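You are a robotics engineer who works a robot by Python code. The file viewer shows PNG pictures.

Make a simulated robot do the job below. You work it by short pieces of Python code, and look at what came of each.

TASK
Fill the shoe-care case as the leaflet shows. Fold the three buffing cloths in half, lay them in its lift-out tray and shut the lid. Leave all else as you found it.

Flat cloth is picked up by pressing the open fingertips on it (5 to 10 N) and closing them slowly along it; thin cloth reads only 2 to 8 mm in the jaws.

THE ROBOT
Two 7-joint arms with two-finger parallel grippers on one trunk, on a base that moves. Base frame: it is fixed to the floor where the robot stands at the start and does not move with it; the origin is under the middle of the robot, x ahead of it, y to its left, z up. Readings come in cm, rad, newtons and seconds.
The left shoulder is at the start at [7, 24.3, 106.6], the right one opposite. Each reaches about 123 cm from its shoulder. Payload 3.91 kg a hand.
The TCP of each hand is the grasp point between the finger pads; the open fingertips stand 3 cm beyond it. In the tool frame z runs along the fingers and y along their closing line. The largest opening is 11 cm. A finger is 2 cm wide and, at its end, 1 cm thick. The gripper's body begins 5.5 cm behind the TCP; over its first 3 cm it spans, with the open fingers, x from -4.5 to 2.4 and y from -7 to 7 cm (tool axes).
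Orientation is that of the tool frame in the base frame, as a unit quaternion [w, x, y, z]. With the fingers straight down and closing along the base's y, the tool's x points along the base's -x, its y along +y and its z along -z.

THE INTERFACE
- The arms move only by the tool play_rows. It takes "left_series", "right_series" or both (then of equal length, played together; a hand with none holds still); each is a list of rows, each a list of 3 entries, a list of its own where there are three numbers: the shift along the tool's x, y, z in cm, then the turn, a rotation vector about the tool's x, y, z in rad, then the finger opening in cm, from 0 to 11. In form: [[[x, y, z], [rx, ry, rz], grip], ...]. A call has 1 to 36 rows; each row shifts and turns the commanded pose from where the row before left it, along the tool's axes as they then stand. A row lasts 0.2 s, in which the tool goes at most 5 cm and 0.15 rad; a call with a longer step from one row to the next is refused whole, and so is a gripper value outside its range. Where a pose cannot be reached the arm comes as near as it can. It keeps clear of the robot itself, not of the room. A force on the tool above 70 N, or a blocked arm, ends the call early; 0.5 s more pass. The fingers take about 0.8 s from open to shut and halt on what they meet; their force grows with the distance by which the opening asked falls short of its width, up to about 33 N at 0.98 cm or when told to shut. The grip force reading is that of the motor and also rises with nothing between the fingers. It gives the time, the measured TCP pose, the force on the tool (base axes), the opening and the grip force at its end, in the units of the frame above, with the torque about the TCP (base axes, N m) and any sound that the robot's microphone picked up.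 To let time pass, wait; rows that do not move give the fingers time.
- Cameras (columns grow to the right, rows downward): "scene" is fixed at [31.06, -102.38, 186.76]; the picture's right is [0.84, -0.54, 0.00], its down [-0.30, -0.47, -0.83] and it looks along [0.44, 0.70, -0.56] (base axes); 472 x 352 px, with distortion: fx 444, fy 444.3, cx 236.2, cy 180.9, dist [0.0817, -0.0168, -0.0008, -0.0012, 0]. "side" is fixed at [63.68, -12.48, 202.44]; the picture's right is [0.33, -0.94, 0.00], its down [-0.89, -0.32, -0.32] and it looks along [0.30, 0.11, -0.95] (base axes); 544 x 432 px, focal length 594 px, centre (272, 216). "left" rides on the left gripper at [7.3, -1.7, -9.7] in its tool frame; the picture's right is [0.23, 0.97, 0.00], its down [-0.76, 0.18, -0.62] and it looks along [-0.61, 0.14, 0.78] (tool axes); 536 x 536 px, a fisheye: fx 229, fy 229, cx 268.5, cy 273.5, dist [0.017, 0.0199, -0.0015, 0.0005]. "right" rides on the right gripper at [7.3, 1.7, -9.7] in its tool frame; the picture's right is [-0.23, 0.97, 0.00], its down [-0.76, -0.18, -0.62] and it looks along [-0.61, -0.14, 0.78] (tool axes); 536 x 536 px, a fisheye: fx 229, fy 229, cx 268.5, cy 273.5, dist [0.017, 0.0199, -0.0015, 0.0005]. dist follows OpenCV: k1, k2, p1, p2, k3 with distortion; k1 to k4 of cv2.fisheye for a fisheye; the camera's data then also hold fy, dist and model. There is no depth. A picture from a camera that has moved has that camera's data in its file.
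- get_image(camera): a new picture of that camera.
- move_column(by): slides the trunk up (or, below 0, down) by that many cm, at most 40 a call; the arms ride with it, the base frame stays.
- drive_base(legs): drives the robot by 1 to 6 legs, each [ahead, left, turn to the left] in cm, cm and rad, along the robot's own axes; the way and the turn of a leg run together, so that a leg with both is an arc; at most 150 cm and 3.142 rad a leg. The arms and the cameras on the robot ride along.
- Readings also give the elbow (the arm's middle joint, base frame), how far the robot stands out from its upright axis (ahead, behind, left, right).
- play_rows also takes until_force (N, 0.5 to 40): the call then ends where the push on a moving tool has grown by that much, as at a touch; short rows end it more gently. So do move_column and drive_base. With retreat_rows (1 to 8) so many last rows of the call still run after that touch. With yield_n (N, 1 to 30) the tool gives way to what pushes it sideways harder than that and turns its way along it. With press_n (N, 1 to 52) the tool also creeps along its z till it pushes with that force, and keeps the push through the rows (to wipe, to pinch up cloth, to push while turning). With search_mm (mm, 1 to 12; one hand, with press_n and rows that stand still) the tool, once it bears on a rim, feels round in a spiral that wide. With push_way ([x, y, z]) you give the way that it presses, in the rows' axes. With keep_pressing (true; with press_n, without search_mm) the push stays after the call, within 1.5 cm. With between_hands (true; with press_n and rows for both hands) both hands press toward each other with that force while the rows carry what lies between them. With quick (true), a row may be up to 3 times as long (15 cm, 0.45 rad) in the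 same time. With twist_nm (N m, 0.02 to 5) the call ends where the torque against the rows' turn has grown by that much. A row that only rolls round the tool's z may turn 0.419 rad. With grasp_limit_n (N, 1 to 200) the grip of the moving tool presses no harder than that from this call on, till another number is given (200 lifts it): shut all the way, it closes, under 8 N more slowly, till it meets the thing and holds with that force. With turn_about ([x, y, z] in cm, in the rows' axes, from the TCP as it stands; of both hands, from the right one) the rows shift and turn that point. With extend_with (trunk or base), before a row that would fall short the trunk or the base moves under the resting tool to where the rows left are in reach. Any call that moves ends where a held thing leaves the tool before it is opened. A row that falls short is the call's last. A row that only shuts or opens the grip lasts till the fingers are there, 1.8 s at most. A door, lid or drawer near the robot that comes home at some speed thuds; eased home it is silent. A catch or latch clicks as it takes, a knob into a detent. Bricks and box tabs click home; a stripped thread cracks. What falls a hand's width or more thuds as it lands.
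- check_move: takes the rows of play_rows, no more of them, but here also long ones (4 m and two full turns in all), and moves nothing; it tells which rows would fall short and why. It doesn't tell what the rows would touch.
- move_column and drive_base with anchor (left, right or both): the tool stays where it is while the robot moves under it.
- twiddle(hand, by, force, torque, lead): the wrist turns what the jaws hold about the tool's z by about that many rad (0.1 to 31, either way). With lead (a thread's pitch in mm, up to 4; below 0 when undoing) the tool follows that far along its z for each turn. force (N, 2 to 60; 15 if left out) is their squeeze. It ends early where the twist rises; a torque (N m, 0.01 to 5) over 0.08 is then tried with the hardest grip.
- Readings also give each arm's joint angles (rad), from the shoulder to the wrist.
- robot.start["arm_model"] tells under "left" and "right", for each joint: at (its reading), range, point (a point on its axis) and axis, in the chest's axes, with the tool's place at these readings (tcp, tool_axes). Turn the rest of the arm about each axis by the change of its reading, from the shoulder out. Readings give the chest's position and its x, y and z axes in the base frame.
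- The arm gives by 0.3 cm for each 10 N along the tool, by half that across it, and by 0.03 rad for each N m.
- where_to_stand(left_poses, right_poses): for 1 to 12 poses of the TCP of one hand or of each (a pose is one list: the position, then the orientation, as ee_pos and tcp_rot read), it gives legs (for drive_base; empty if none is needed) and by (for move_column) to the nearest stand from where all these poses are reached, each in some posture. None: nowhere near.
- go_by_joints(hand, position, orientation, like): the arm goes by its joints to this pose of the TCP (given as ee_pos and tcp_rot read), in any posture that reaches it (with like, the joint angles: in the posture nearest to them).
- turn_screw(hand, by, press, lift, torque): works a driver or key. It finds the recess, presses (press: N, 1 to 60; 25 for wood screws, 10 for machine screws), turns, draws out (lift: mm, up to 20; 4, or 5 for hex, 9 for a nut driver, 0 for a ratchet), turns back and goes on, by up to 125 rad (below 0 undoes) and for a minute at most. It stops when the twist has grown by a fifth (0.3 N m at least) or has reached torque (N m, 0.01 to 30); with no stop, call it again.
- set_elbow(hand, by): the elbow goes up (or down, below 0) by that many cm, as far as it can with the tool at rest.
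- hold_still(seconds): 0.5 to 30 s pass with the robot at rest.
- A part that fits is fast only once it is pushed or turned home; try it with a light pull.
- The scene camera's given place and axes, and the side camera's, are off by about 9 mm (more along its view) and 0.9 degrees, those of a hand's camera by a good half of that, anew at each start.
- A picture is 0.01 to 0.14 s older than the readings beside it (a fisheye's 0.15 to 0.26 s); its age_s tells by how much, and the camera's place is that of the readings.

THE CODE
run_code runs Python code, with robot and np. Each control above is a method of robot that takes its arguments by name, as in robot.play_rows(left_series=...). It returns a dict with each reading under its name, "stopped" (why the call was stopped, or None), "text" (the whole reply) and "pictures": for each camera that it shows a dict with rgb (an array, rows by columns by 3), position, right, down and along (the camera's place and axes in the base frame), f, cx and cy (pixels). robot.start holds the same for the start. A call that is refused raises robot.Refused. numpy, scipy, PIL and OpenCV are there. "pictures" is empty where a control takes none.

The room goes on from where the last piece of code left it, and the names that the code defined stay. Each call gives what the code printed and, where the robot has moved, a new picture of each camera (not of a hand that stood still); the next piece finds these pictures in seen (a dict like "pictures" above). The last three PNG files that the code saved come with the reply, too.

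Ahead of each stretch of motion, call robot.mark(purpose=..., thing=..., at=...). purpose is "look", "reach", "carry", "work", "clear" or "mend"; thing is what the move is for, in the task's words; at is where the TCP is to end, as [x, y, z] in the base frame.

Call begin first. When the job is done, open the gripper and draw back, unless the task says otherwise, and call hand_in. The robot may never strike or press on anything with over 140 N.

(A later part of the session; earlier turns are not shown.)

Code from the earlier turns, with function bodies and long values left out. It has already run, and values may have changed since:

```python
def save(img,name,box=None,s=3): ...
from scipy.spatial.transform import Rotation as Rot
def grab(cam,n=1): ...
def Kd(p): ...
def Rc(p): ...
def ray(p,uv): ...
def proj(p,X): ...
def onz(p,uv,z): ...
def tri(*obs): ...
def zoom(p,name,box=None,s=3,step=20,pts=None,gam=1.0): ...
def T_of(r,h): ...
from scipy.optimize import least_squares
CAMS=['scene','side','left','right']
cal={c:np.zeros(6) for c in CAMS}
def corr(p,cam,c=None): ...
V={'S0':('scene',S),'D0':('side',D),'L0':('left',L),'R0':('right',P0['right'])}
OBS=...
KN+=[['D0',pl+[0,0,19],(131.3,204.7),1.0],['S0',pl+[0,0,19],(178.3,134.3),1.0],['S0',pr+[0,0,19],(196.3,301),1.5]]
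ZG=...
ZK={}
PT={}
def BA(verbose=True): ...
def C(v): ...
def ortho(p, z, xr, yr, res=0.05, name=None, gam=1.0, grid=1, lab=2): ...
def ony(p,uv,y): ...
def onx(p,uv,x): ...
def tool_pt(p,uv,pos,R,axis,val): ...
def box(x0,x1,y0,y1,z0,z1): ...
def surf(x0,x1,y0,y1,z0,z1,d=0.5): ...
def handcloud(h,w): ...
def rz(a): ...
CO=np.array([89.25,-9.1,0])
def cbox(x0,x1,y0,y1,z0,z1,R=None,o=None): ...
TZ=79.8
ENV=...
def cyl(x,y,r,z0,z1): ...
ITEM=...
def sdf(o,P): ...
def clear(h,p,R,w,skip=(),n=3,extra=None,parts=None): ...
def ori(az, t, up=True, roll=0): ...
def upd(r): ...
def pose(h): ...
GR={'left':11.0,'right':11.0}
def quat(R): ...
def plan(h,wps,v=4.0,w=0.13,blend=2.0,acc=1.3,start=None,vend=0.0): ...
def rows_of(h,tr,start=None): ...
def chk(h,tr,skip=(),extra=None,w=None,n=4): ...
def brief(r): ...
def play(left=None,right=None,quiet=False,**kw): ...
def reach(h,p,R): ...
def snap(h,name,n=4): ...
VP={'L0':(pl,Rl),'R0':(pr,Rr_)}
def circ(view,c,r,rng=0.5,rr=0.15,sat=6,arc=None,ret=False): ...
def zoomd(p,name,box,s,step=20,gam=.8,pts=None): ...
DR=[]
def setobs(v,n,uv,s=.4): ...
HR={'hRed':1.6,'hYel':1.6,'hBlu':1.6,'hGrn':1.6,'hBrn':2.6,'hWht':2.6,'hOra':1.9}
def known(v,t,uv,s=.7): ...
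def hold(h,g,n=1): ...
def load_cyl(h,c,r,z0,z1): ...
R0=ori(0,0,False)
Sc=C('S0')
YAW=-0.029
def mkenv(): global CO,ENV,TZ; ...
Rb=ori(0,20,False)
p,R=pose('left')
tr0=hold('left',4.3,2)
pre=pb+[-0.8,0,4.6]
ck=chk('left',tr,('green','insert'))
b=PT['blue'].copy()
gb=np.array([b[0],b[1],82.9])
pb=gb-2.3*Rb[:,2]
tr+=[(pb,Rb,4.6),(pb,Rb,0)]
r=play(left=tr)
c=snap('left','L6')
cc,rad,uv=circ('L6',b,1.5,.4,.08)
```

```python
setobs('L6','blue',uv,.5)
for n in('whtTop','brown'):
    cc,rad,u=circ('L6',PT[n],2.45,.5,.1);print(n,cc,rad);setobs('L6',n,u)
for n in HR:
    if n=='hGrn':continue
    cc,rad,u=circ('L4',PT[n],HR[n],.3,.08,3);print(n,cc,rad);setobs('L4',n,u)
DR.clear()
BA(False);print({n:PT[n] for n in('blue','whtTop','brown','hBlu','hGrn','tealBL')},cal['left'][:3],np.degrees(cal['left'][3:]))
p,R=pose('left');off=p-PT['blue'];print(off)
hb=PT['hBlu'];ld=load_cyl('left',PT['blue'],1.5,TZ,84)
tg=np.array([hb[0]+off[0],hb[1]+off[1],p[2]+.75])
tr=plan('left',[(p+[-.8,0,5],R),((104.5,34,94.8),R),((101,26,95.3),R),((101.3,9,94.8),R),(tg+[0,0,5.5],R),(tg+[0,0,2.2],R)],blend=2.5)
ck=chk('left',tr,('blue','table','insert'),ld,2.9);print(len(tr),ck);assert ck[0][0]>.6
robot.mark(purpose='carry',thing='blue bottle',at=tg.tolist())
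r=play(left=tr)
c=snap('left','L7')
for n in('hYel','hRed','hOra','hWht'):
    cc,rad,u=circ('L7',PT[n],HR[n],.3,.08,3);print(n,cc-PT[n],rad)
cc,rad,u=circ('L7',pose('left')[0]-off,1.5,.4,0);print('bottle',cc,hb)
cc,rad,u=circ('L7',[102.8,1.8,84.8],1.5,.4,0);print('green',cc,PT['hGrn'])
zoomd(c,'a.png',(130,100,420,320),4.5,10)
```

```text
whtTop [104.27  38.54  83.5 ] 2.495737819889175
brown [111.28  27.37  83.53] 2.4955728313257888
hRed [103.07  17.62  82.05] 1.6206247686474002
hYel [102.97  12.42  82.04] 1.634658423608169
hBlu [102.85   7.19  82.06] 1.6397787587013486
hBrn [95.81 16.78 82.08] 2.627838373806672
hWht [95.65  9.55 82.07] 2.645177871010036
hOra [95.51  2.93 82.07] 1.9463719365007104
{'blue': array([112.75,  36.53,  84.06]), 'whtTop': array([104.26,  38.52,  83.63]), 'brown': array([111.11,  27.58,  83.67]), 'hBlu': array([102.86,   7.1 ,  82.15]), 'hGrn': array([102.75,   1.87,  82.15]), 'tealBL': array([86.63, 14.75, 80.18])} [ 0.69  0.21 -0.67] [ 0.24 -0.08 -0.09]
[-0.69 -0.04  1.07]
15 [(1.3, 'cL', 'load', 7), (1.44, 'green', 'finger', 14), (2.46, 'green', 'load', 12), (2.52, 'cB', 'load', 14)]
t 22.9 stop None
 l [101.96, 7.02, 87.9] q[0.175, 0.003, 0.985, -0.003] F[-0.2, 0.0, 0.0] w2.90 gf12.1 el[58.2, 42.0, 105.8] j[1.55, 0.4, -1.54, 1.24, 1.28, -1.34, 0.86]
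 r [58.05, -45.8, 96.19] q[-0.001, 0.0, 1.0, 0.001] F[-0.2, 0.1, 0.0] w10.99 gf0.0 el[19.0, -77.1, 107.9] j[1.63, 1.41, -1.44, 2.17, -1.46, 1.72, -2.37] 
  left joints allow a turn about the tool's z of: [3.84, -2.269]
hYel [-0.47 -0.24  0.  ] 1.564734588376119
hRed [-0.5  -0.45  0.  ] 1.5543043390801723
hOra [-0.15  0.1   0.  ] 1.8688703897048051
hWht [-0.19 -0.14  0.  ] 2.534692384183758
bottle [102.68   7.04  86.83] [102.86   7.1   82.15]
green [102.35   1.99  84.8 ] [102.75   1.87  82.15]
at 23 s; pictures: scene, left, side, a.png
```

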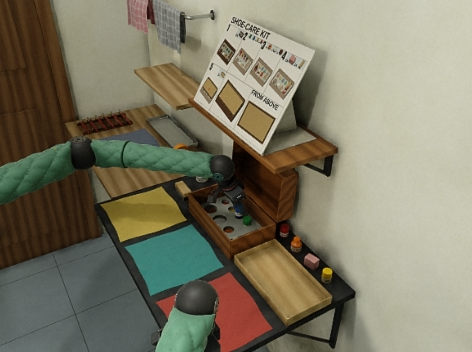

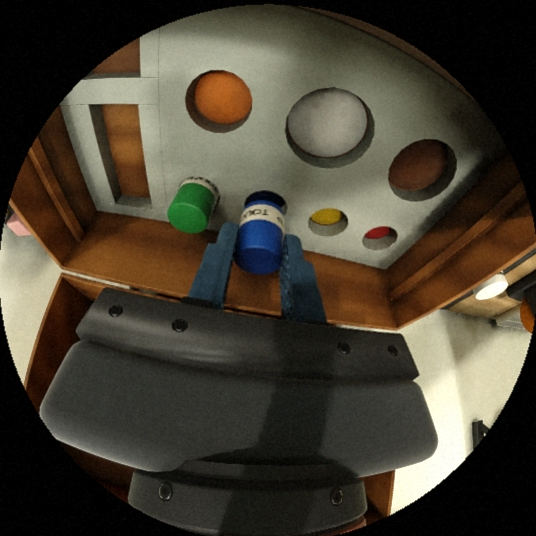

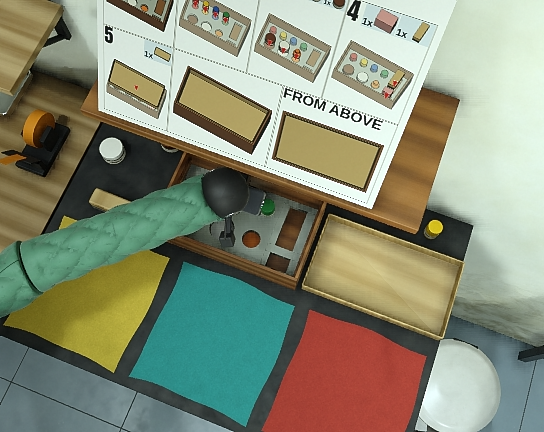

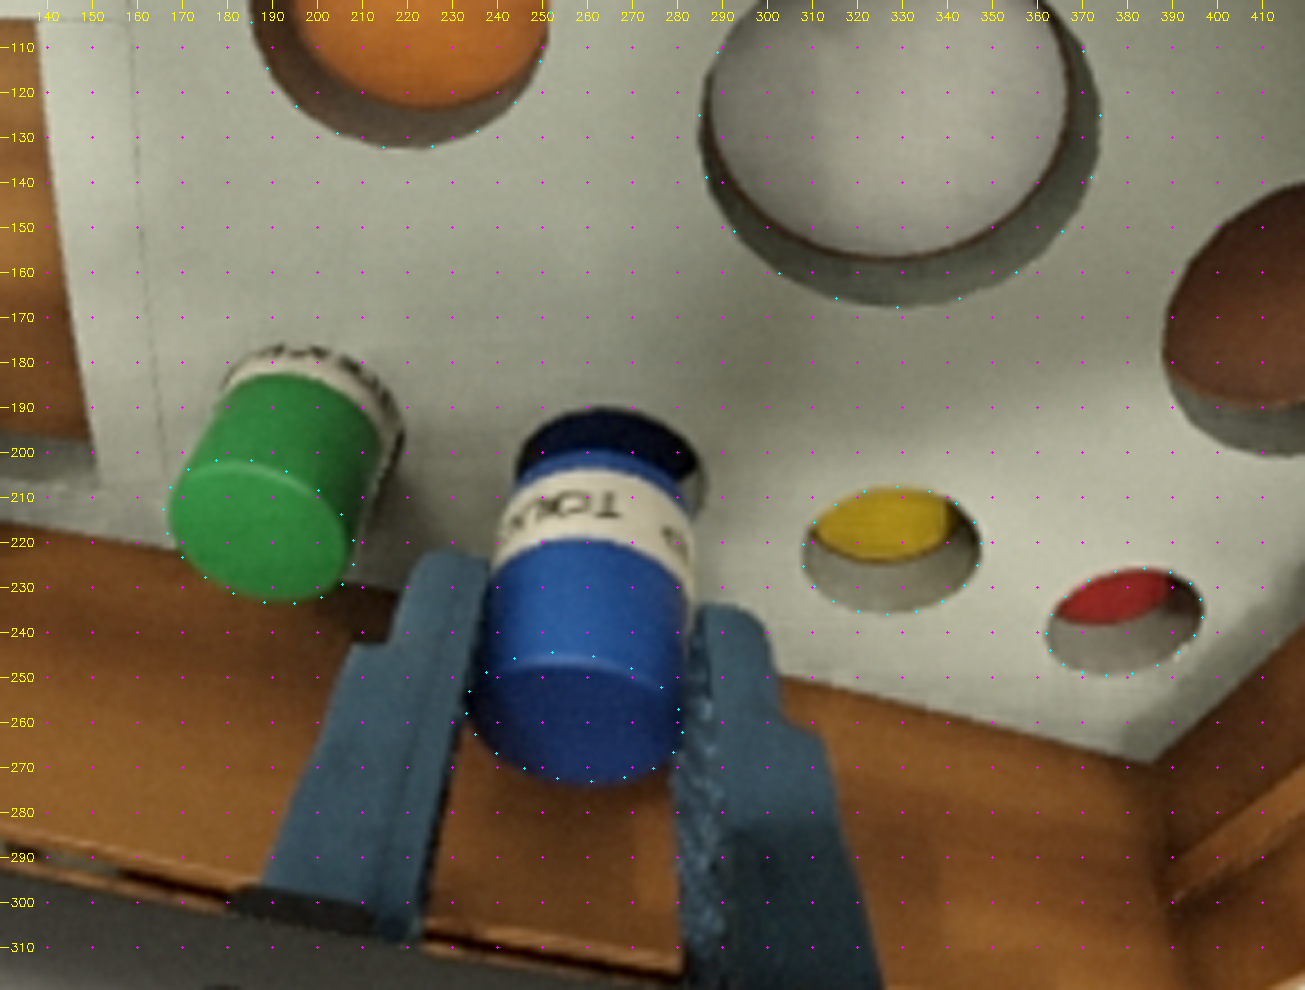

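```python
for n in('hYel','hRed','hOra','hWht','hBrn'):
    cc,rad,u=circ('L7',PT[n]-[0,0,.4],HR[n],.4,.08,3);setobs('L7',n,u)
DR.clear()
p,R=pose('left');print('cam in tool',(V['L7'][1]['position']-p)@R, [ ((V[v][1]['position']-VP[v][0])@VP[v][1]).round(2) for v in('L3','L4','L5','L6')])
VO={}  # per view offset: world translation + rotvec about TCP
def vcorr(q,v,d=None):
    d=VO.get(v) if d is None else d
    if d is None: return q
    Rm=Rot.from_rotvec(d[3:]).as_matrix();c=VP[v][0];q=dict(q)
    q['position']=c+Rm@(q['position']-c)+d[:3]
    for k in('right','down','along'): q[k]=Rm@q[k]
    return q
def C(v,off=True):
    q=corr(V[v][1],V[v][0]);return vcorr(q,v) if off else q
def BA(verbose=True,sp=0.08,sr=0.12):
    names=sorted({o[1] for o in OBS});X0=[]
    for n in names:
        if n in PT: X0.append(PT[n]);continue
        ob=[(C(o[0]),o[2]) for o in OBS if o[1]==n]
        X0.append(tri(*ob)[0] if len(ob)>1 else onz(ob[0][0],ob[0][1],82)[0])
    idx={n:i for i,n in enumerate(names)}
    byv={v:[o for o in OBS if o[0]==v] for v in V};kv={v:[k for k in KN if k[0]==v] for v in V}
    hv=[v for v in V if V[v][0] in('left','right') and byv[v]];nv=24+6*len(hv)
    def res(x,det=False):
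        cs={c:x[6*i:6*i+6] for i,c in enumerate(CAMS)};vo={v:x[24+6*i:30+6*i] for i,v in enumerate(hv)};X=x[nv:].reshape(-1,3);out=[];dd=[]
        for c in CAMS:
            s=1 if c in('scene','side') else .7
            out+= [cs[c][:3]/(.6*s),cs[c][3:]/(np.radians(.6)*s)]
        for v in hv: out+=[vo[v][:3]/sp,vo[v][3:]/np.radians(sr)]
        for v,(c,p) in V.items():
            if not(byv[v] or kv[v]): continue
            q0=corr(p,c,cs[c]);q=vcorr(q0,v,vo[v]) if v in vo else q0;o=byv[v]
            if o:
                e=proj(q,X[[idx[a[1]] for a in o]])-np.array([a[2] for a in o])
                out.append((e/np.array([a[3] for a in o])[:,None]).ravel())
                if det: dd+=[(v,a[1],b) for a,b in zip(o,e)]
            o=kv[v]
            if o:
                e=proj(q0,np.array([a[1] for a in o]))-np.array([a[2] for a in o])
                out.append((e/np.array([a[3] for a in o])[:,None]).ravel())
                if det: dd+=[(v,'known',b) for b in e]
        for g,l in ZG.items():
            z=X[[idx[n] for n in l if n in idx],2]
            if len(z):
                out.append((z-z.mean())/.04)
                if g in ZK: out.append(np.array([(z.mean()-ZK[g])/.06]))
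        return dd if det else np.concatenate(out)
    x0=np.r_[np.concatenate([cal[c] for c in CAMS]),np.concatenate([VO.get(v,np.zeros(6)) for v in hv]),np.ravel(X0)]
    s=least_squares(res,x0,loss='soft_l1',f_scale=2,x_scale='jac',max_nfev=12)
    for i,c in enumerate(CAMS): cal[c]=s.x[6*i:6*i+6]
    for i,v in enumerate(hv): VO[v]=s.x[24+6*i:30+6*i]
    for n in names: PT[n]=s.x[nv:].reshape(-1,3)[idx[n]]
    dd=res(s.x,True);print('rms',np.sqrt(np.mean([e@e for _,_,e in dd])).round(2),[(v,n,e.round(1).tolist()) for v,n,e in dd if np.hypot(*e)>1.6])
    if verbose:
        for c in CAMS: print(c,cal[c][:3].round(2),np.degrees(cal[c][3:]).round(2))
        for v in hv: print(v,VO[v][:3],np.degrees(VO[v][3:]))
import time;t0=time.time();BA();print(time.time()-t0)
print({n:PT[n] for n in('blue','whtTop','brown','hBlu','hGrn','tealBL','green')})
```

```text
cam in tool [ 7.34 -1.72 -9.69] [array([ 7.34, -1.72, -9.65]), array([ 7.35, -1.72, -9.66]), array([ 7.35, -1.74, -9.68]), array([ 7.36, -1.73, -9.68])]
rms 0.55 [('L0', 'yelTop', [-1.7, 0.7]), ('L0', 'known', [-0.8, 1.7]), ('D1', 'yelBL', [0.6, -1.8])]
scene [-0.17 -0.29  0.87] [-0.1   0.3  -0.39]
side [0.35 0.19 0.74] [-0.08  0.15 -0.19]
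left [ 0.65  0.21 -0.63] [ 0.22 -0.14 -0.06]
right [-0.4 -0.2 -0.3] [-0.13 -0.19  0.43]
L0 [-0.06  0.07  0.06] [-0.09 -0.01  0.01]
R0 [-0.   -0.02  0.02] [ 0.01 -0.02 -0.03]
L1 [ 0.06 -0.08 -0.18] [-0.06 -0.03 -0.05]
L2 [-0.03  0.01 -0.03] [ 0.01  0.01 -0.01]
L3 [-0.03  0.07 -0.  ] [ 0.05 -0.02  0.22]
L4 [ 0.04 -0.06 -0.  ] [-0.01  0.   -0.08]
L5 [-0.08 -0.03  0.08] [-0.01 -0.   -0.01]
L6 [ 0.07  0.05 -0.19] [-0.01  0.01  0.02]
L7 [0.01 0.   0.42] [ 0.06 -0.01 -0.03]
1.626697063446045
{'blue': array([112.92,  36.51,  83.88]), 'whtTop': array([104.37,  38.53,  83.4 ]), 'brown': array([111.28,  27.5 ,  83.42]), 'hBlu': array([102.92,   7.05,  82.07]), 'hGrn': array([102.8 ,   1.81,  82.07]), 'tealBL': array([86.64, 14.73, 80.12]), 'green': array([94.12, 25.7 , 83.88])}
at 23 s; pictures: none, as the robot has not moved
```

```python
r=upd(robot.hold_still(seconds=0.5));brief(r)
c=snap('left','L8');print(c['age_s'])
for n in('hYel','hRed','hOra','hWht','hBrn'):
    cc,rad,u=circ('L8',PT[n],HR[n],.5,.08,3);print(n,cc-PT[n],rad,u,[o[2] for o in OBS if o[0]=='L7' and o[1]==n]);setobs('L8',n,u)
DR.clear()
```

```text
t 23.4 stop None
 l [101.96, 7.04, 87.95] q[0.175, 0.003, 0.985, -0.002] F[-0.2, -0.1, 0.1] w2.90 gf11.9 el[58.2, 42.0, 105.8] j[1.55, 0.4, -1.54, 1.24, 1.28, -1.35, 0.86]
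 r [58.07, -45.8, 96.18] q[-0.001, 0.0, 1.0, 0.001] F[-0.1, 0.1, 0.0] w10.99 gf0.1 el[19.11, -77.1, 107.9] j[1.63, 1.41, -1.44, 2.17, -1.46, 1.72, -2.37] 
  left_mean force: [-0.21, -0.13, 0.07] | right_mean force: [-0.15, -0.02, 0.02]
0.211
hYel [0.03 0.05 0.  ] 1.6334174833917685 [328.25 226.82] [(np.float64(327.7339606615759), np.float64(222.80694398759434))]
hRed [0.01 0.05 0.  ] 1.6278867098321017 [380.57 242.3 ] [(np.float64(379.45876900588445), np.float64(238.4091502130136))]
hOra [0.03 0.02 0.  ] 1.9455800252026298 [215.61 105.04] [(np.float64(217.41051493523497), np.float64(102.61672600288335))]
hWht [0.02 0.04 0.  ] 2.641035487971374 [331.05 133.95] [(np.float64(329.9820539798902), np.float64(130.7949309058476))]
hBrn [0.01 0.06 0.  ] 2.6268490072342576 [425.32 176.41] [(np.float64(422.9483201432264), np.float64(172.57506773459602))]
at 23 s; pictures: scene, side
```

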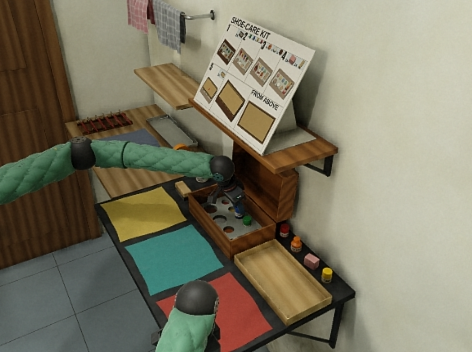

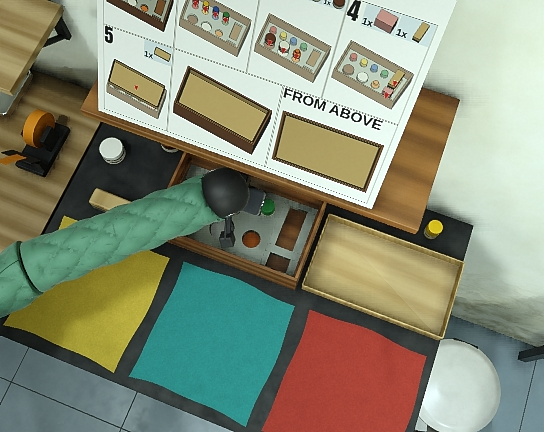

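```python
import inspect
STALE={'L1','L3','L5','L7'}
def BA(verbose=True,sp=0.06,sr=0.1):
    names=sorted({o[1] for o in OBS});X0=[]
    for n in names:
        if n in PT: X0.append(PT[n]);continue
        ob=[(C(o[0]),o[2]) for o in OBS if o[1]==n]
        X0.append(tri(*ob)[0] if len(ob)>1 else onz(ob[0][0],ob[0][1],82)[0])
    idx={n:i for i,n in enumerate(names)}
    byv={v:[o for o in OBS if o[0]==v] for v in V};kv={v:[k for k in KN if k[0]==v] for v in V}
    hv=[v for v in V if V[v][0] in('left','right') and byv[v]];nv=24+6*len(hv)
    def res(x,det=False):
        cs={c:x[6*i:6*i+6] for i,c in enumerate(CAMS)};vo={v:x[24+6*i:30+6*i] for i,v in enumerate(hv)};X=x[nv:].reshape(-1,3);out=[];dd=[]
        for c in CAMS:
            s=1 if c in('scene','side') else .7
            out+= [cs[c][:3]/(.6*s),cs[c][3:]/(np.radians(.6)*s)]
        for v in hv:
            k=6 if v in STALE else 1
            out+=[vo[v][:3]/sp/k,vo[v][3:]/np.radians(sr)/k]
        for v,(c,p) in V.items():
            if not(byv[v] or kv[v]): continue
            q0=corr(p,c,cs[c]);q=vcorr(q0,v,vo[v]) if v in vo else q0;o=byv[v]
            if o:
                e=proj(q,X[[idx[a[1]] for a in o]])-np.array([a[2] for a in o])
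                out.append((e/np.array([a[3] for a in o])[:,None]).ravel())
                if det: dd+=[(v,a[1],b) for a,b in zip(o,e)]
            o=kv[v]
            if o:
                e=proj(q0,np.array([a[1] for a in o]))-np.array([a[2] for a in o])
                out.append((e/np.array([a[3] for a in o])[:,None]).ravel())
                if det: dd+=[(v,'known',b) for b in e]
        for g,l in ZG.items():
            z=X[[idx[n] for n in l if n in idx],2]
            if len(z):
                out.append((z-z.mean())/.04)
                if g in ZK: out.append(np.array([(z.mean()-ZK[g])/.06]))
        return dd if det else np.concatenate(out)
    x0=np.r_[np.concatenate([cal[c] for c in CAMS]),np.concatenate([VO.get(v,np.zeros(6)) for v in hv]),np.ravel(X0)]
    s=least_squares(res,x0,loss='soft_l1',f_scale=2,x_scale='jac',max_nfev=10)
    for i,c in enumerate(CAMS): cal[c]=s.x[6*i:6*i+6]
    for i,v in enumerate(hv): VO[v]=s.x[24+6*i:30+6*i]
    for n in names: PT[n]=s.x[nv:].reshape(-1,3)[idx[n]]
    dd=res(s.x,True);print('rms',np.sqrt(np.mean([e@e for _,_,e in dd])).round(2),[(v,n,e.round(1).tolist()) for v,n,e in dd if np.hypot(*e)>1.6])
    if verbose:
        for c in CAMS: print(c,cal[c][:3].round(2),np.degrees(cal[c][3:]).round(2))
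        for v in hv: print(v,VO[v][:3],np.degrees(VO[v][3:]))
BA()
print({n:PT[n] for n in('blue','whtTop','brown','hBlu','hGrn','tealBL','green')})
off=VP['L6'][0]+VO['L6'][:3]-PT['blue'];print(off)
p,R=pose('left');print('bottle now',p+VO['L8'][:3]-off,'hole',PT['hBlu'])
```

```text
rms 0.52 [('L0', 'yelTop', [-1.7, 0.8]), ('L0', 'known', [-0.8, 1.5]), ('D1', 'yelBL', [0.5, -2.1])]
scene [-0.26 -0.17  1.05] [-0.05  0.33 -0.4 ]
side [0.29 0.2  0.89] [-0.07  0.17 -0.15]
left [ 0.66  0.18 -0.66] [ 0.08 -0.21 -0.01]
right [-0.4 -0.2 -0.3] [-0.13 -0.18  0.46]
L0 [-0.03  0.06  0.02] [-0.05 -0.01  0.02]
R0 [ 0.   -0.01  0.01] [ 0.01 -0.01 -0.02]
L1 [ 0.11 -0.04 -0.26] [-0.49 -0.05 -0.17]
L2 [-0.01 -0.   -0.  ] [ 0.    0.   -0.01]
L3 [-0.01  0.11 -0.05] [ 0.25 -0.01  0.44]
L4 [ 0.03 -0.03  0.02] [ 0.01  0.01 -0.03]
L5 [-0.24 -0.11  0.31] [ 0.28 -0.18  0.01]
L6 [-0.02  0.01 -0.06] [-0.    0.01  0.  ]
L7 [0.02 0.   0.47] [ 0.14 -0.    0.04]
L8 [ 0.01 -0.02  0.01] [ 0.   -0.01  0.01]
{'blue': array([112.95,  36.48,  83.94]), 'whtTop': array([104.29,  38.53,  83.45]), 'brown': array([111.25,  27.38,  83.47]), 'hBlu': array([102.88,   7.06,  82.17]), 'hGrn': array([102.77,   1.81,  82.17]), 'tealBL': array([86.69, 14.73, 80.11]), 'green': array([94.16, 25.65, 83.93])}
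[-0.9   0.02  1.13]
bottle now [102.87   7.    86.83] hole [102.88   7.06  82.17]
at 23 s; pictures: none, as the robot has not moved
```

```python
def insert(h,t,z0,zend,R,f=4,step=.4):
    zs=list(np.arange(z0-step*.75,zend+.6,-step));z=zs[-1] if zs else z0
    zs+=list(np.arange(z-.25,zend-.45,-.22))
    return play(**{h:[(np.r_[t,z],R,GR[h]) for z in zs]},until_force=f)
p,R=pose('left')
r=insert('left',p[:2]+[0.01,.05],p[2],85.9,Rb)
```

```text
t 25.7 stop stopped in row 9 (left hand): the force on the tool changed by as much as was asked; the commanded pose now lies on the row's line, as far along as the tool got
 l [101.99, 7.13, 85.92] q[0.175, -0.001, 0.984, -0.001] F[2.2, -0.8, -0.1] w2.90 gf12.4 el[58.2, 42.0, 104.7] j[1.53, 0.4, -1.54, 1.24, 1.26, -1.33, 0.87]
 r [58.08, -45.8, 96.18] q[-0.001, -0.001, 1.0, 0.001] F[-0.1, -0.1, 0.0] w10.99 gf0.0 el[19.11, -77.1, 107.9] j[1.63, 1.41, -1.44, 2.17, -1.46, 1.72, -2.37] 
  left joints allow a turn about the tool's z of: [3.84, -2.269] | stopped in row 9 (left hand): the force on the tool changed by as much as was asked; the commanded pose now lies on the row's line, as far along as the tool got
at 26 s; pictures: scene, left, side
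```

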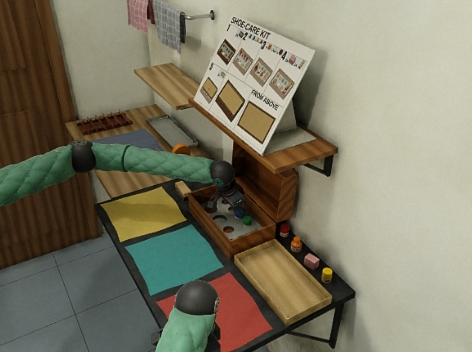

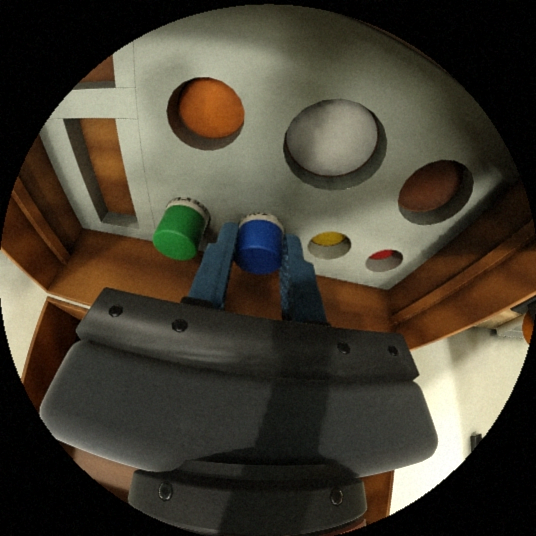

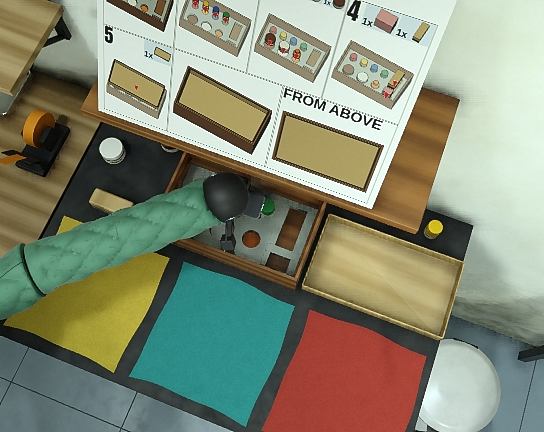

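```python
snap('left','L9')
ITEM['blue']=cyl(102.88,7.06,1.5,TZ,84.75);ITEM['white']=cyl(104.29,38.53,2.5,TZ,83.5);ITEM['brown']=cyl(111.25,27.38,2.5,TZ,83.5)
Rw=ori(0,8,False);gw=np.array([104.29,38.53,82.6]);pw=gw-2.4*Rw[:,2]
p,R=pose('left')
trl=plan('left',[(p+[-.3,0,4],R,4.2),((100.8,9,94.3),R,4.5),((100.8,27,94.3),ori(0,12,False),6),(pw+[-1,-1.5,7],Rw,7),(pw+[0,0,4],Rw,7)],blend=2.5,start=(p,R,4.0))
ck=chk('left',trl,('blue','insert'));print(len(trl),ck);assert ck[0][0]>.5
Ry=ori(0,20,False);gy=np.array([110.45,-32.5,82.8]);py=gy-2.3*Ry[:,2]
trr=plan('right',[(py+[-10,-1,9],Ry,5.5),(py+[-.8,0,4.6],Ry,5)],blend=4,v=4.5)
ck=chk('right',trr,('yellow',));print(len(trr),ck);assert ck[0][0]>.6
print(clear('right',py,Ry,5,('yellow',)))
robot.mark(purpose='clear',thing='blue bottle',at=(p+[0,0,4]).tolist())
play(left=hold('left',4.0,2),quiet=True)
robot.mark(purpose='reach',thing='yellow bottle',at=py.tolist())
r=play(left=trl+trl[-1:],right=trr+trr[-1:])
c=snap('right','R1');snap('scene','S2');snap('side','D2')
cc,rad,uv=circ('R1',[110.45,-32.5,83.95],1.47,.8,.08);print(cc,rad);setobs('R1','yelTop',uv)
zoomd(c,'a.png',(100,20,536,340),3)
```

```text
14 [(0.95, 'green', 'finger', 0), (2.24, 'cL', 'finger', 5), (2.62, 'white', 'finger', 13), (2.75, 'brL', 'wrist', 8)]
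16 [(3.81, 'pink', 'finger', 15), (3.87, 'wall', 'body', 15), (4.47, 'brR', 'wrist', 14), (4.54, 'tray', 'finger', 14)]
[(1.55, 'pink', 'finger'), (1.65, 'table', 'finger'), (3.07, 'wall', 'body')]
t 30.9 stop None
 l [103.94, 38.53, 89.1] q[0.074, 0.002, 0.997, -0.001] F[-0.4, -0.1, 0.1] w6.93 gf0.1 el[52.3, 54.1, 106.3] j[1.56, 0.65, -1.49, 1.04, 1.47, -1.48, 0.39]
 r [108.75, -32.46, 89.77] q[0.174, -0.001, 0.985, 0.0] F[-0.2, 0.1, -0.2] w5.12 gf0.1 el[54.3, -50.7, 106.0] j[1.56, 0.58, -1.48, 1.03, -1.78, 1.31, -2.68] 
  left joints allow a turn about the tool's z of: [3.316, -2.618] | right joints allow a turn about the tool's z of: [5.76, -0.175]
[110.42 -32.38  83.95] 1.5322225332110953
at 31 s; pictures: scene, right, left, side, a.png
```

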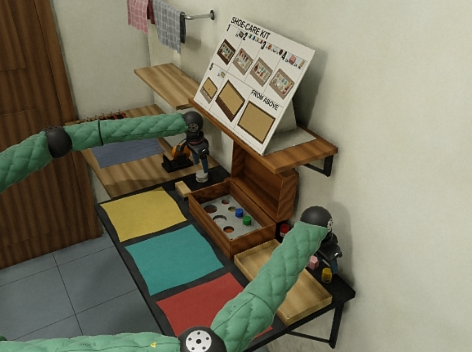

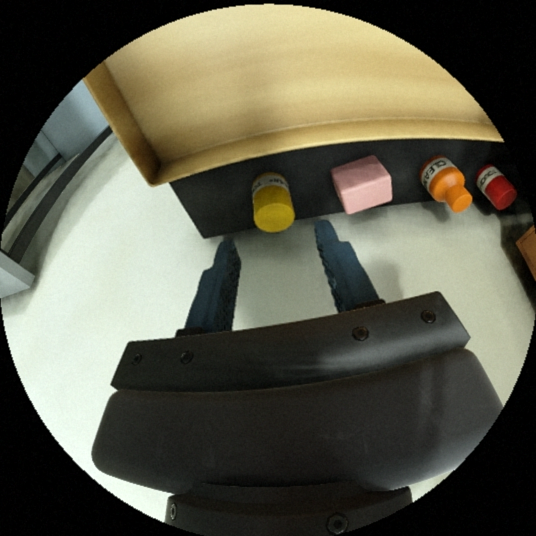

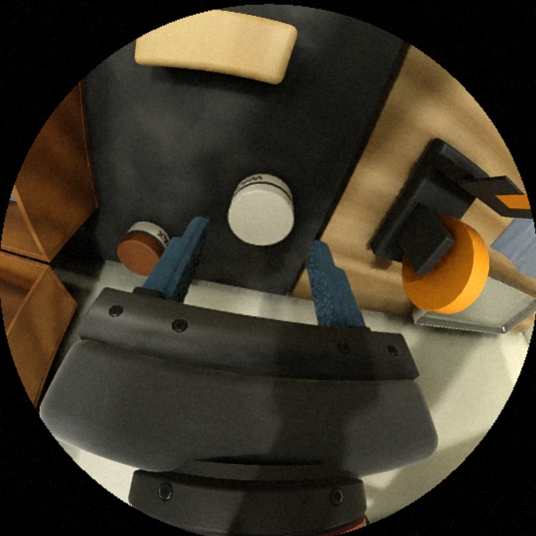

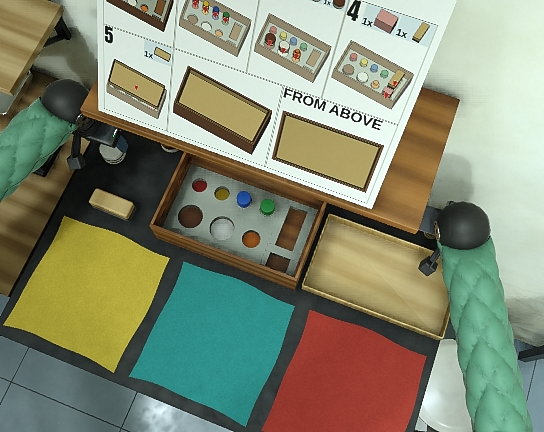

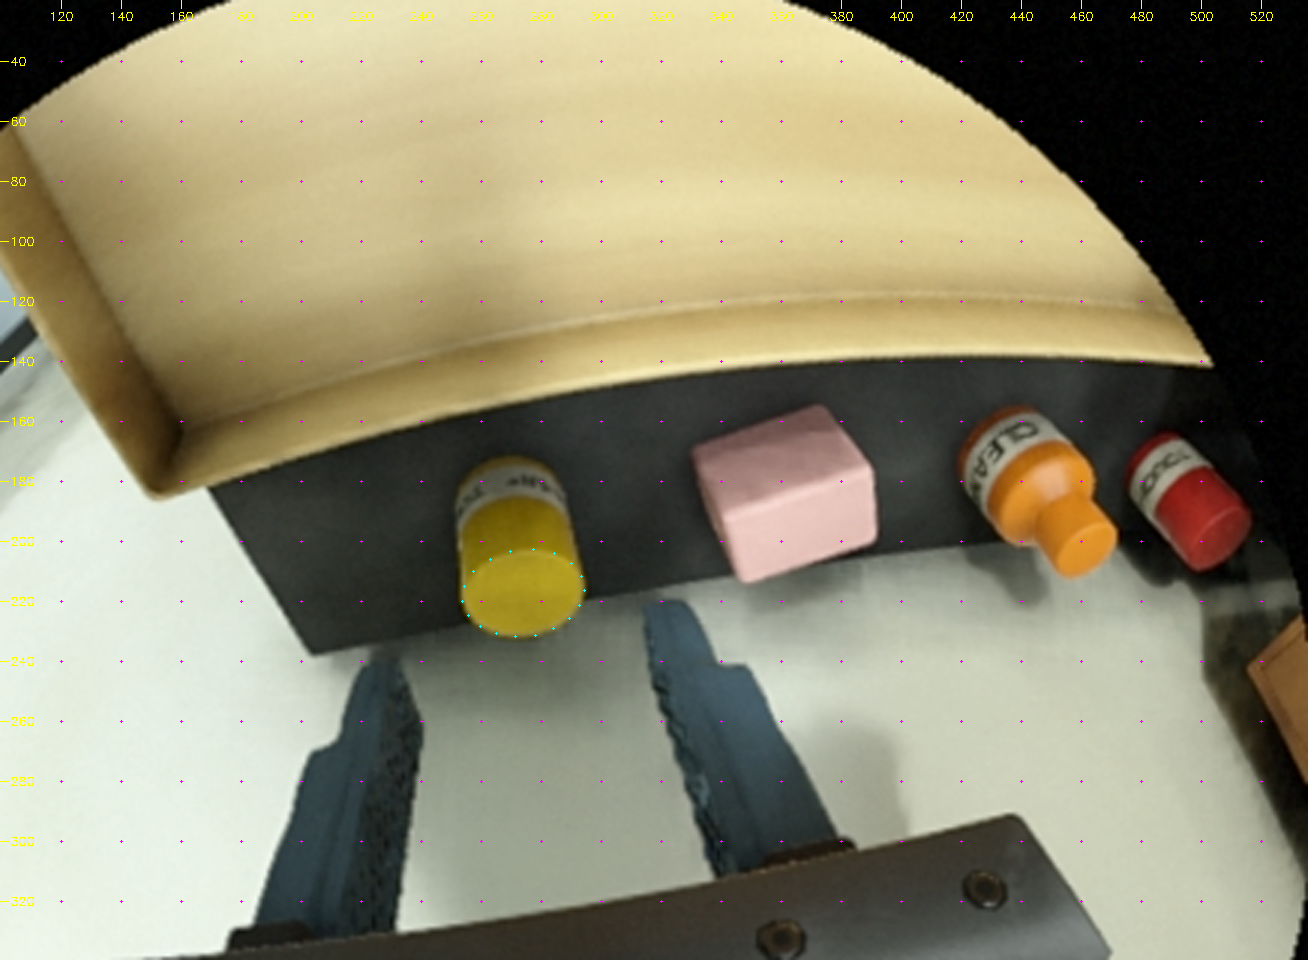

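```python
cc,rad,uv=circ('R1',onz(C('R1'),(507,199),83.95)[0],1.45,.5,.05,3);print('red',cc,rad);setobs('R1','red',uv,.6)
cc,rad,uv=circ('R1',onz(C('R1'),(461.5,202.5),84.8)[0],1.05,.3,.1,3);print('ora',cc,rad);setobs('R1','orange',uv,.6)
setobs('S0','red',(284.3,226),.8);setobs('S0','orange',(296.5,238.3),.7);setobs('L3','orange',(75.5,282),1)
for n,a,b in [('pkFL',(388.5,178.5),(303.7,257.5)),('pkBL',(392.5,200.5),(309,252.3)),('pkBR',(348,214),(319.2,258.5)),('pkFR',(340.5,190),(314,263.5))]:
    setobs('R1',n,a,1.0);setobs('S0',n,b,.8)
setobs('R1','tableBR',(203,238.5),.7);setobs('R1','trayBR',(152,186.8),1.0)
known('R1',(1,-2.66,3),(232.5,239),1);known('R1',(1,2.66,3),(314,221),1)
ZG['bottle']=['green','yelTop','blue','red'];ZG['pink']=['pkFL','pkBL','pkBR','pkFR'];ZG['table'].append('tableBR')
OBS[:]=[o for o in OBS if not(o[0]=='L0' and o[1]=='yelTop')]
BA(False);print({n:PT[n] for n in('yelTop','red','orange','pkFL','pkBL','pkBR','pkFR','tableBR','trayBR')},cal['right'][:3],np.degrees(cal['right'][3:]),VO['R1'])
print('wall line',onz(C('R1'),[(203,238.5),(300,219),(400,204),(420,202.5),(480,202.5)],80.1))
zoomd(C('R1'),'a.png',(320,130,536,280),6,10)
y=PT['yelTop'];gy=np.array([y[0],y[1],82.8]);py=gy-2.3*Ry[:,2]
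tr=plan('right',[(py+[-.3,0,2.5],Ry,4.8),(py,Ry,4.6)],v=2.5);tr+=[(py,Ry,4.6),(py,Ry,0)]
r=play(right=tr,grasp_limit_n=14)
c=snap('right','R2');cc,rad,uv=circ('R2',y,1.47,.4,.08);print('in hand',cc,rad);setobs('R2','yelTop',uv,.6)
zoomd(c,'b.png',(100,100,536,340),3,10)
```

```text
red [112.46  -7.75  83.95] 1.455943726826836
ora [111.21 -15.9   84.8 ] 1.1258513276892808
rms 0.5 [('D1', 'yelBL', [0.1, -2.4])]
{'yelTop': array([110.33, -32.42,  84.06]), 'red': array([112.26,  -8.15,  84.06]), 'orange': array([111.25, -15.93,  84.72]), 'pkFL': array([109.53, -22.86,  82.59]), 'pkBL': array([112.11, -22.01,  82.59]), 'pkBR': array([112.96, -26.17,  82.59]), 'pkFR': array([110.08, -26.92,  82.59]), 'tableBR': array([114.91, -40.8 ,  80.02]), 'trayBR': array([105.33, -40.18,  82.91])} [-0.4  -0.19 -0.28] [-0.21 -0.21  0.34] [-0.   -0.02 -0.01 -0.   -0.    0.  ]
wall line [[114.79 -40.74  80.1 ]
 [115.1  -30.32  80.1 ]
 [115.31 -19.27  80.1 ]
 [115.49 -16.61  80.1 ]
 [116.74  -6.34  80.1 ]]
t 33.6 stop None
 l [103.95, 38.54, 89.06] q[0.074, 0.002, 0.997, -0.001] F[-0.3, 0.0, 0.2] w6.93 gf0.0 el[52.3, 54.0, 106.3] j[1.56, 0.65, -1.49, 1.04, 1.47, -1.48, 0.39]
 r [109.52, -32.43, 85.01] q[0.175, -0.001, 0.985, -0.003] F[-0.2, -0.1, 2.2] w2.90 gf12.5 el[54.8, -49.7, 103.9] j[1.51, 0.56, -1.5, 0.99, -1.8, 1.25, -2.69] 
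  left_mean force: [-0.3, 0.01, 0.13] | right_mean force: [-0.1, -0.18, 0.47] | right joints allow a turn about the tool's z of: [5.76, -0.175]
in hand [110.42 -32.36  84.06] 1.4683879598604292
at 34 s; pictures: scene, right, side, a.png, b.png
```

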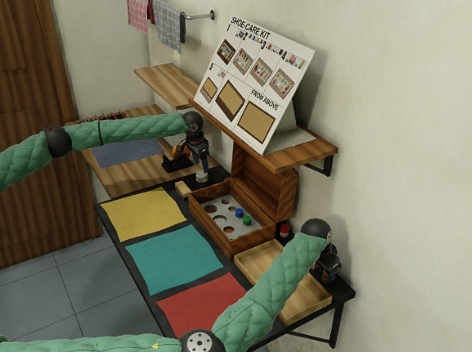

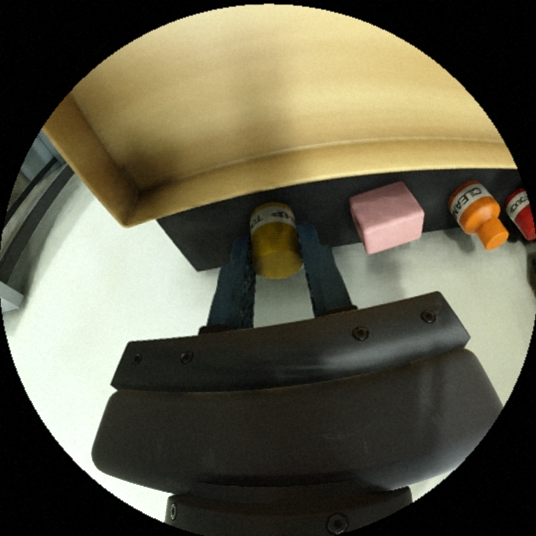

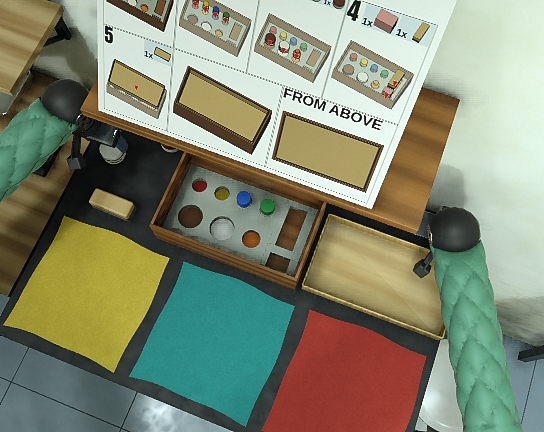

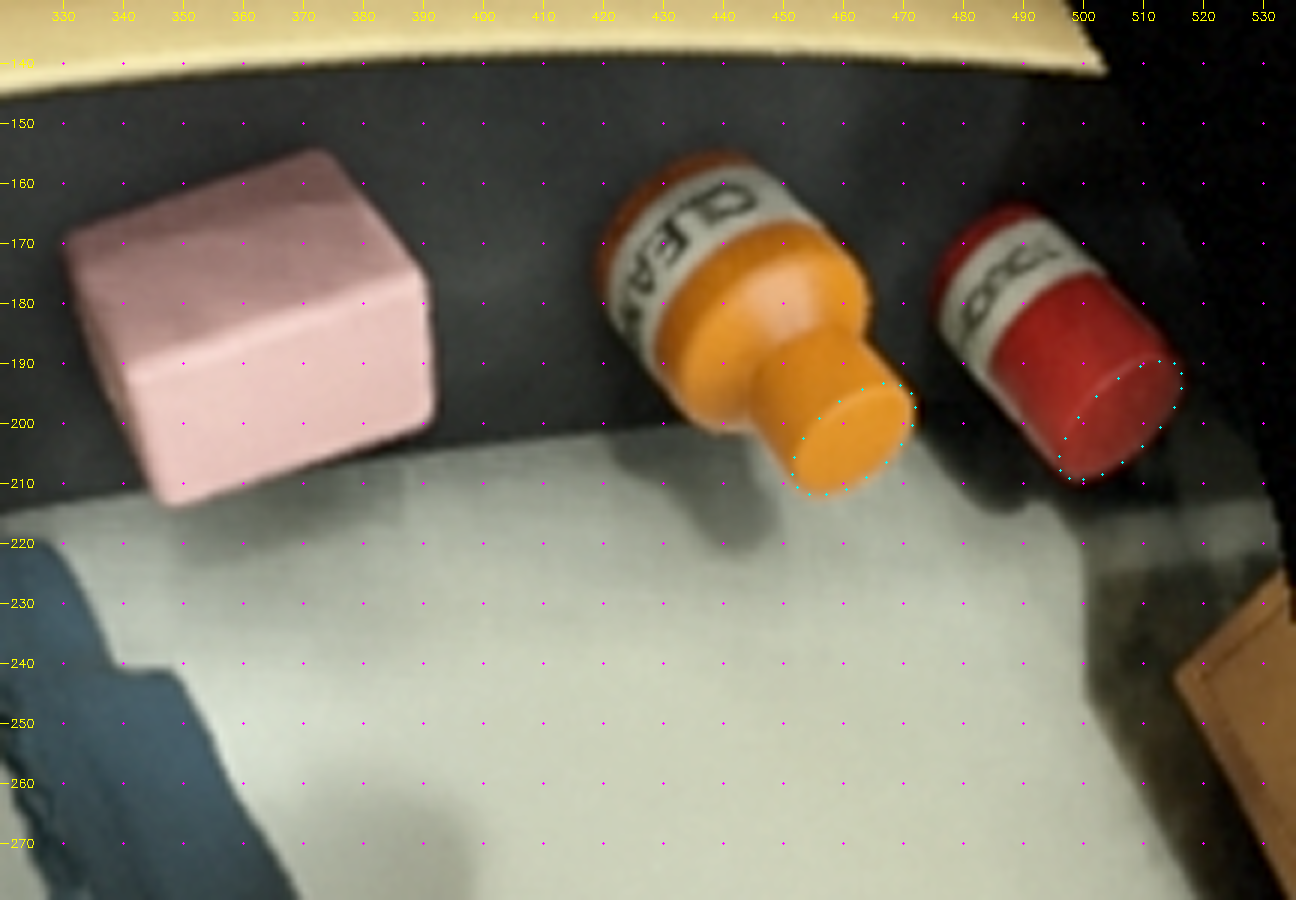

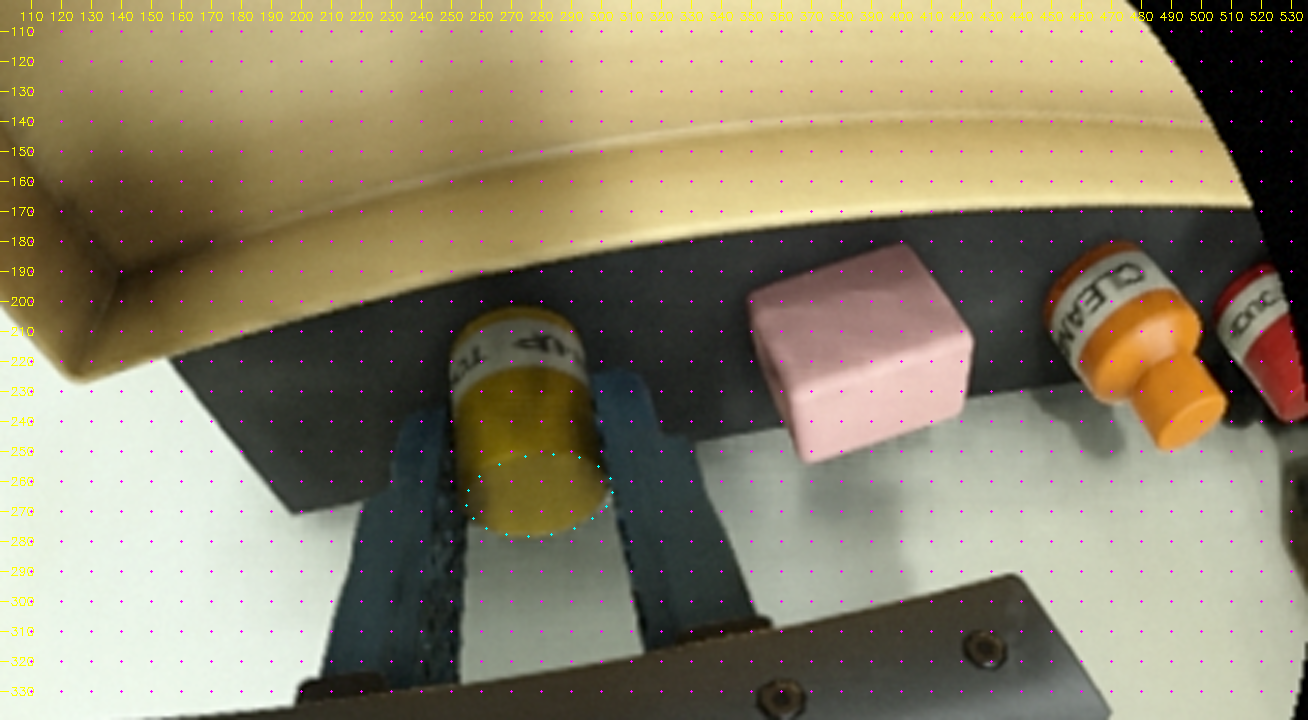

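```python
for n,a in [('pkFL',(423.5,212)),('pkBL',(420,237.5)),('pkBR',(367.5,254)),('pkFR',(362.5,229)),('tableBR',(196.5,271.5)),('trayBR',(125,227.5))]: setobs('R2',n,a,1.0)
cc,rad,uv=circ('R2',PT['orange'],1.1,.5,.08,3);print('ora',cc,rad);setobs('R2','orange',uv,.6);DR.clear()
BA(False);print({n:PT[n] for n in('yelTop','red','orange','hYel')})
p,R=pose('right');off=p+VO['R2'][:3]-PT['yelTop'];print(off)
hb=PT['hYel'];ld=load_cyl('right',PT['yelTop'],1.5,TZ,84)
tg=np.array([hb[0]+off[0],hb[1]+off[1],p[2]+.78])
tr=plan('right',[(p+[-.6,0,5.5],R),((102.5,-20,94.8),R),((100.5,-10,95.2),R),((101.3,10.5,94.8),R),(tg+[0,0,5.5],R),(tg+[0,0,2.2],R)],blend=2.5)
ck=chk('right',tr,('yellow','table','insert'),ld,2.9);print(len(tr),ck);assert ck[0][0]>.6
robot.mark(purpose='carry',thing='yellow bottle',at=tg.tolist())
r=play(right=tr+tr[-1:]*2)
c=snap('right','R3')
for n in('hRed','hOra','hWht','hBrn'):
    cc,rad,u=circ('R3',PT[n],HR[n],.5,.08,3);print(n,cc-PT[n],rad);setobs('R3',n,u)
cc,rad,u=circ('R3',pose('right')[0]-off,1.47,.4,0);print('bottle',cc,hb)
zoomd(c,'a.png',(130,60,460,320),4,10)
```

```text
ora [111.16 -15.99  84.72] 1.1267974349400773
rms 0.53 [('L1', 'known', [-1.4, -0.9]), ('D1', 'yelBL', [0.1, -2.4]), ('R1', 'pkFL', [1.1, -1.7])]
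{'yelTop': array([110.3 , -32.39,  84.11]), 'red': array([112.22,  -8.18,  84.11]), 'orange': array([111.27, -15.9 ,  84.69]), 'hYel': array([103.02,  12.29,  82.17])}
[-0.78 -0.08  0.89]
18 [(0.32, 'brR', 'wrist', 3), (1.31, 'blue', 'finger', 17), (1.41, 'cR', 'load', 8), (2.23, 'blue', 'load', 15)]
Traceback (most recent call last):
  File "code29", line 9, in <module>
    ck=chk('right',tr,('yellow','table','insert'),ld,2.9);print(len(tr),ck);assert ck[0][0]>.6
                                                                                   ^^^^^^^^^^^
AssertionError
at 34 s; pictures: none, as the robot has not moved
```

```python
tr=plan('right',[(p+[-.8,0,4],R),((102,-27,92.5),R),((99.8,-13,95.3),R),((100,-5,95.2),R),((101.3,10.5,94.6),R),(tg+[0,0,5.5],R),(tg+[0,0,2.2],R)],blend=2.5)
ck=chk('right',tr,('yellow','table','insert'),ld,2.9);print(len(tr),ck);assert ck[0][0]>.6
robot.mark(purpose='carry',thing='yellow bottle',at=tg.tolist())
r=play(right=tr+tr[-1:]*2)
c=snap('right','R3')
for n in('hRed','hOra','hWht','hBrn'):
    cc,rad,u=circ('R3',PT[n],HR[n],.5,.08,3);print(n,cc-PT[n],rad);setobs('R3',n,u)
cc,rad,u=circ('R3',pose('right')[0]-off,1.47,.4,0);print('bottle',cc,hb)
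zoomd(c,'a.png',(130,60,460,320),4,10)
```

```text
18 [(1.31, 'blue', 'finger', 17), (1.5, 'cR', 'load', 8), (2.23, 'blue', 'load', 15), (2.26, 'tray', 'load', 2)]
t 37.9 stop None
 l [103.95, 38.61, 89.02] q[0.074, 0.001, 0.997, -0.001] F[-0.2, 0.0, -0.1] w6.93 gf0.0 el[52.3, 54.0, 106.3] j[1.56, 0.65, -1.49, 1.04, 1.47, -1.48, 0.39]
 r [102.44, 12.27, 88.16] q[0.174, 0.001, 0.985, 0.0] F[-0.1, -0.1, -0.2] w2.90 gf13.2 el[61.2, -25.3, 106.4] j[1.57, 0.09, -1.54, 1.0, -1.87, 1.37, -2.2] 
  left_mean force: [-0.27, 0.03, -0.09] | right_mean force: [-0.16, -0.28, -0.31] | right joints allow a turn about the tool's z of: [5.411, -0.698]
hRed [-0.02 -0.04  0.  ] 1.6096140393171487
hOra [0.01 0.04 0.  ] 1.920131696758321
hWht [0.02 0.03 0.  ] 2.6109018142241145
hBrn [ 0.03 -0.03  0.  ] 2.5944155110700797
bottle [103.19  12.28  87.27] [103.02  12.29  82.17]
at 38 s; pictures: scene, right, side, a.png
```

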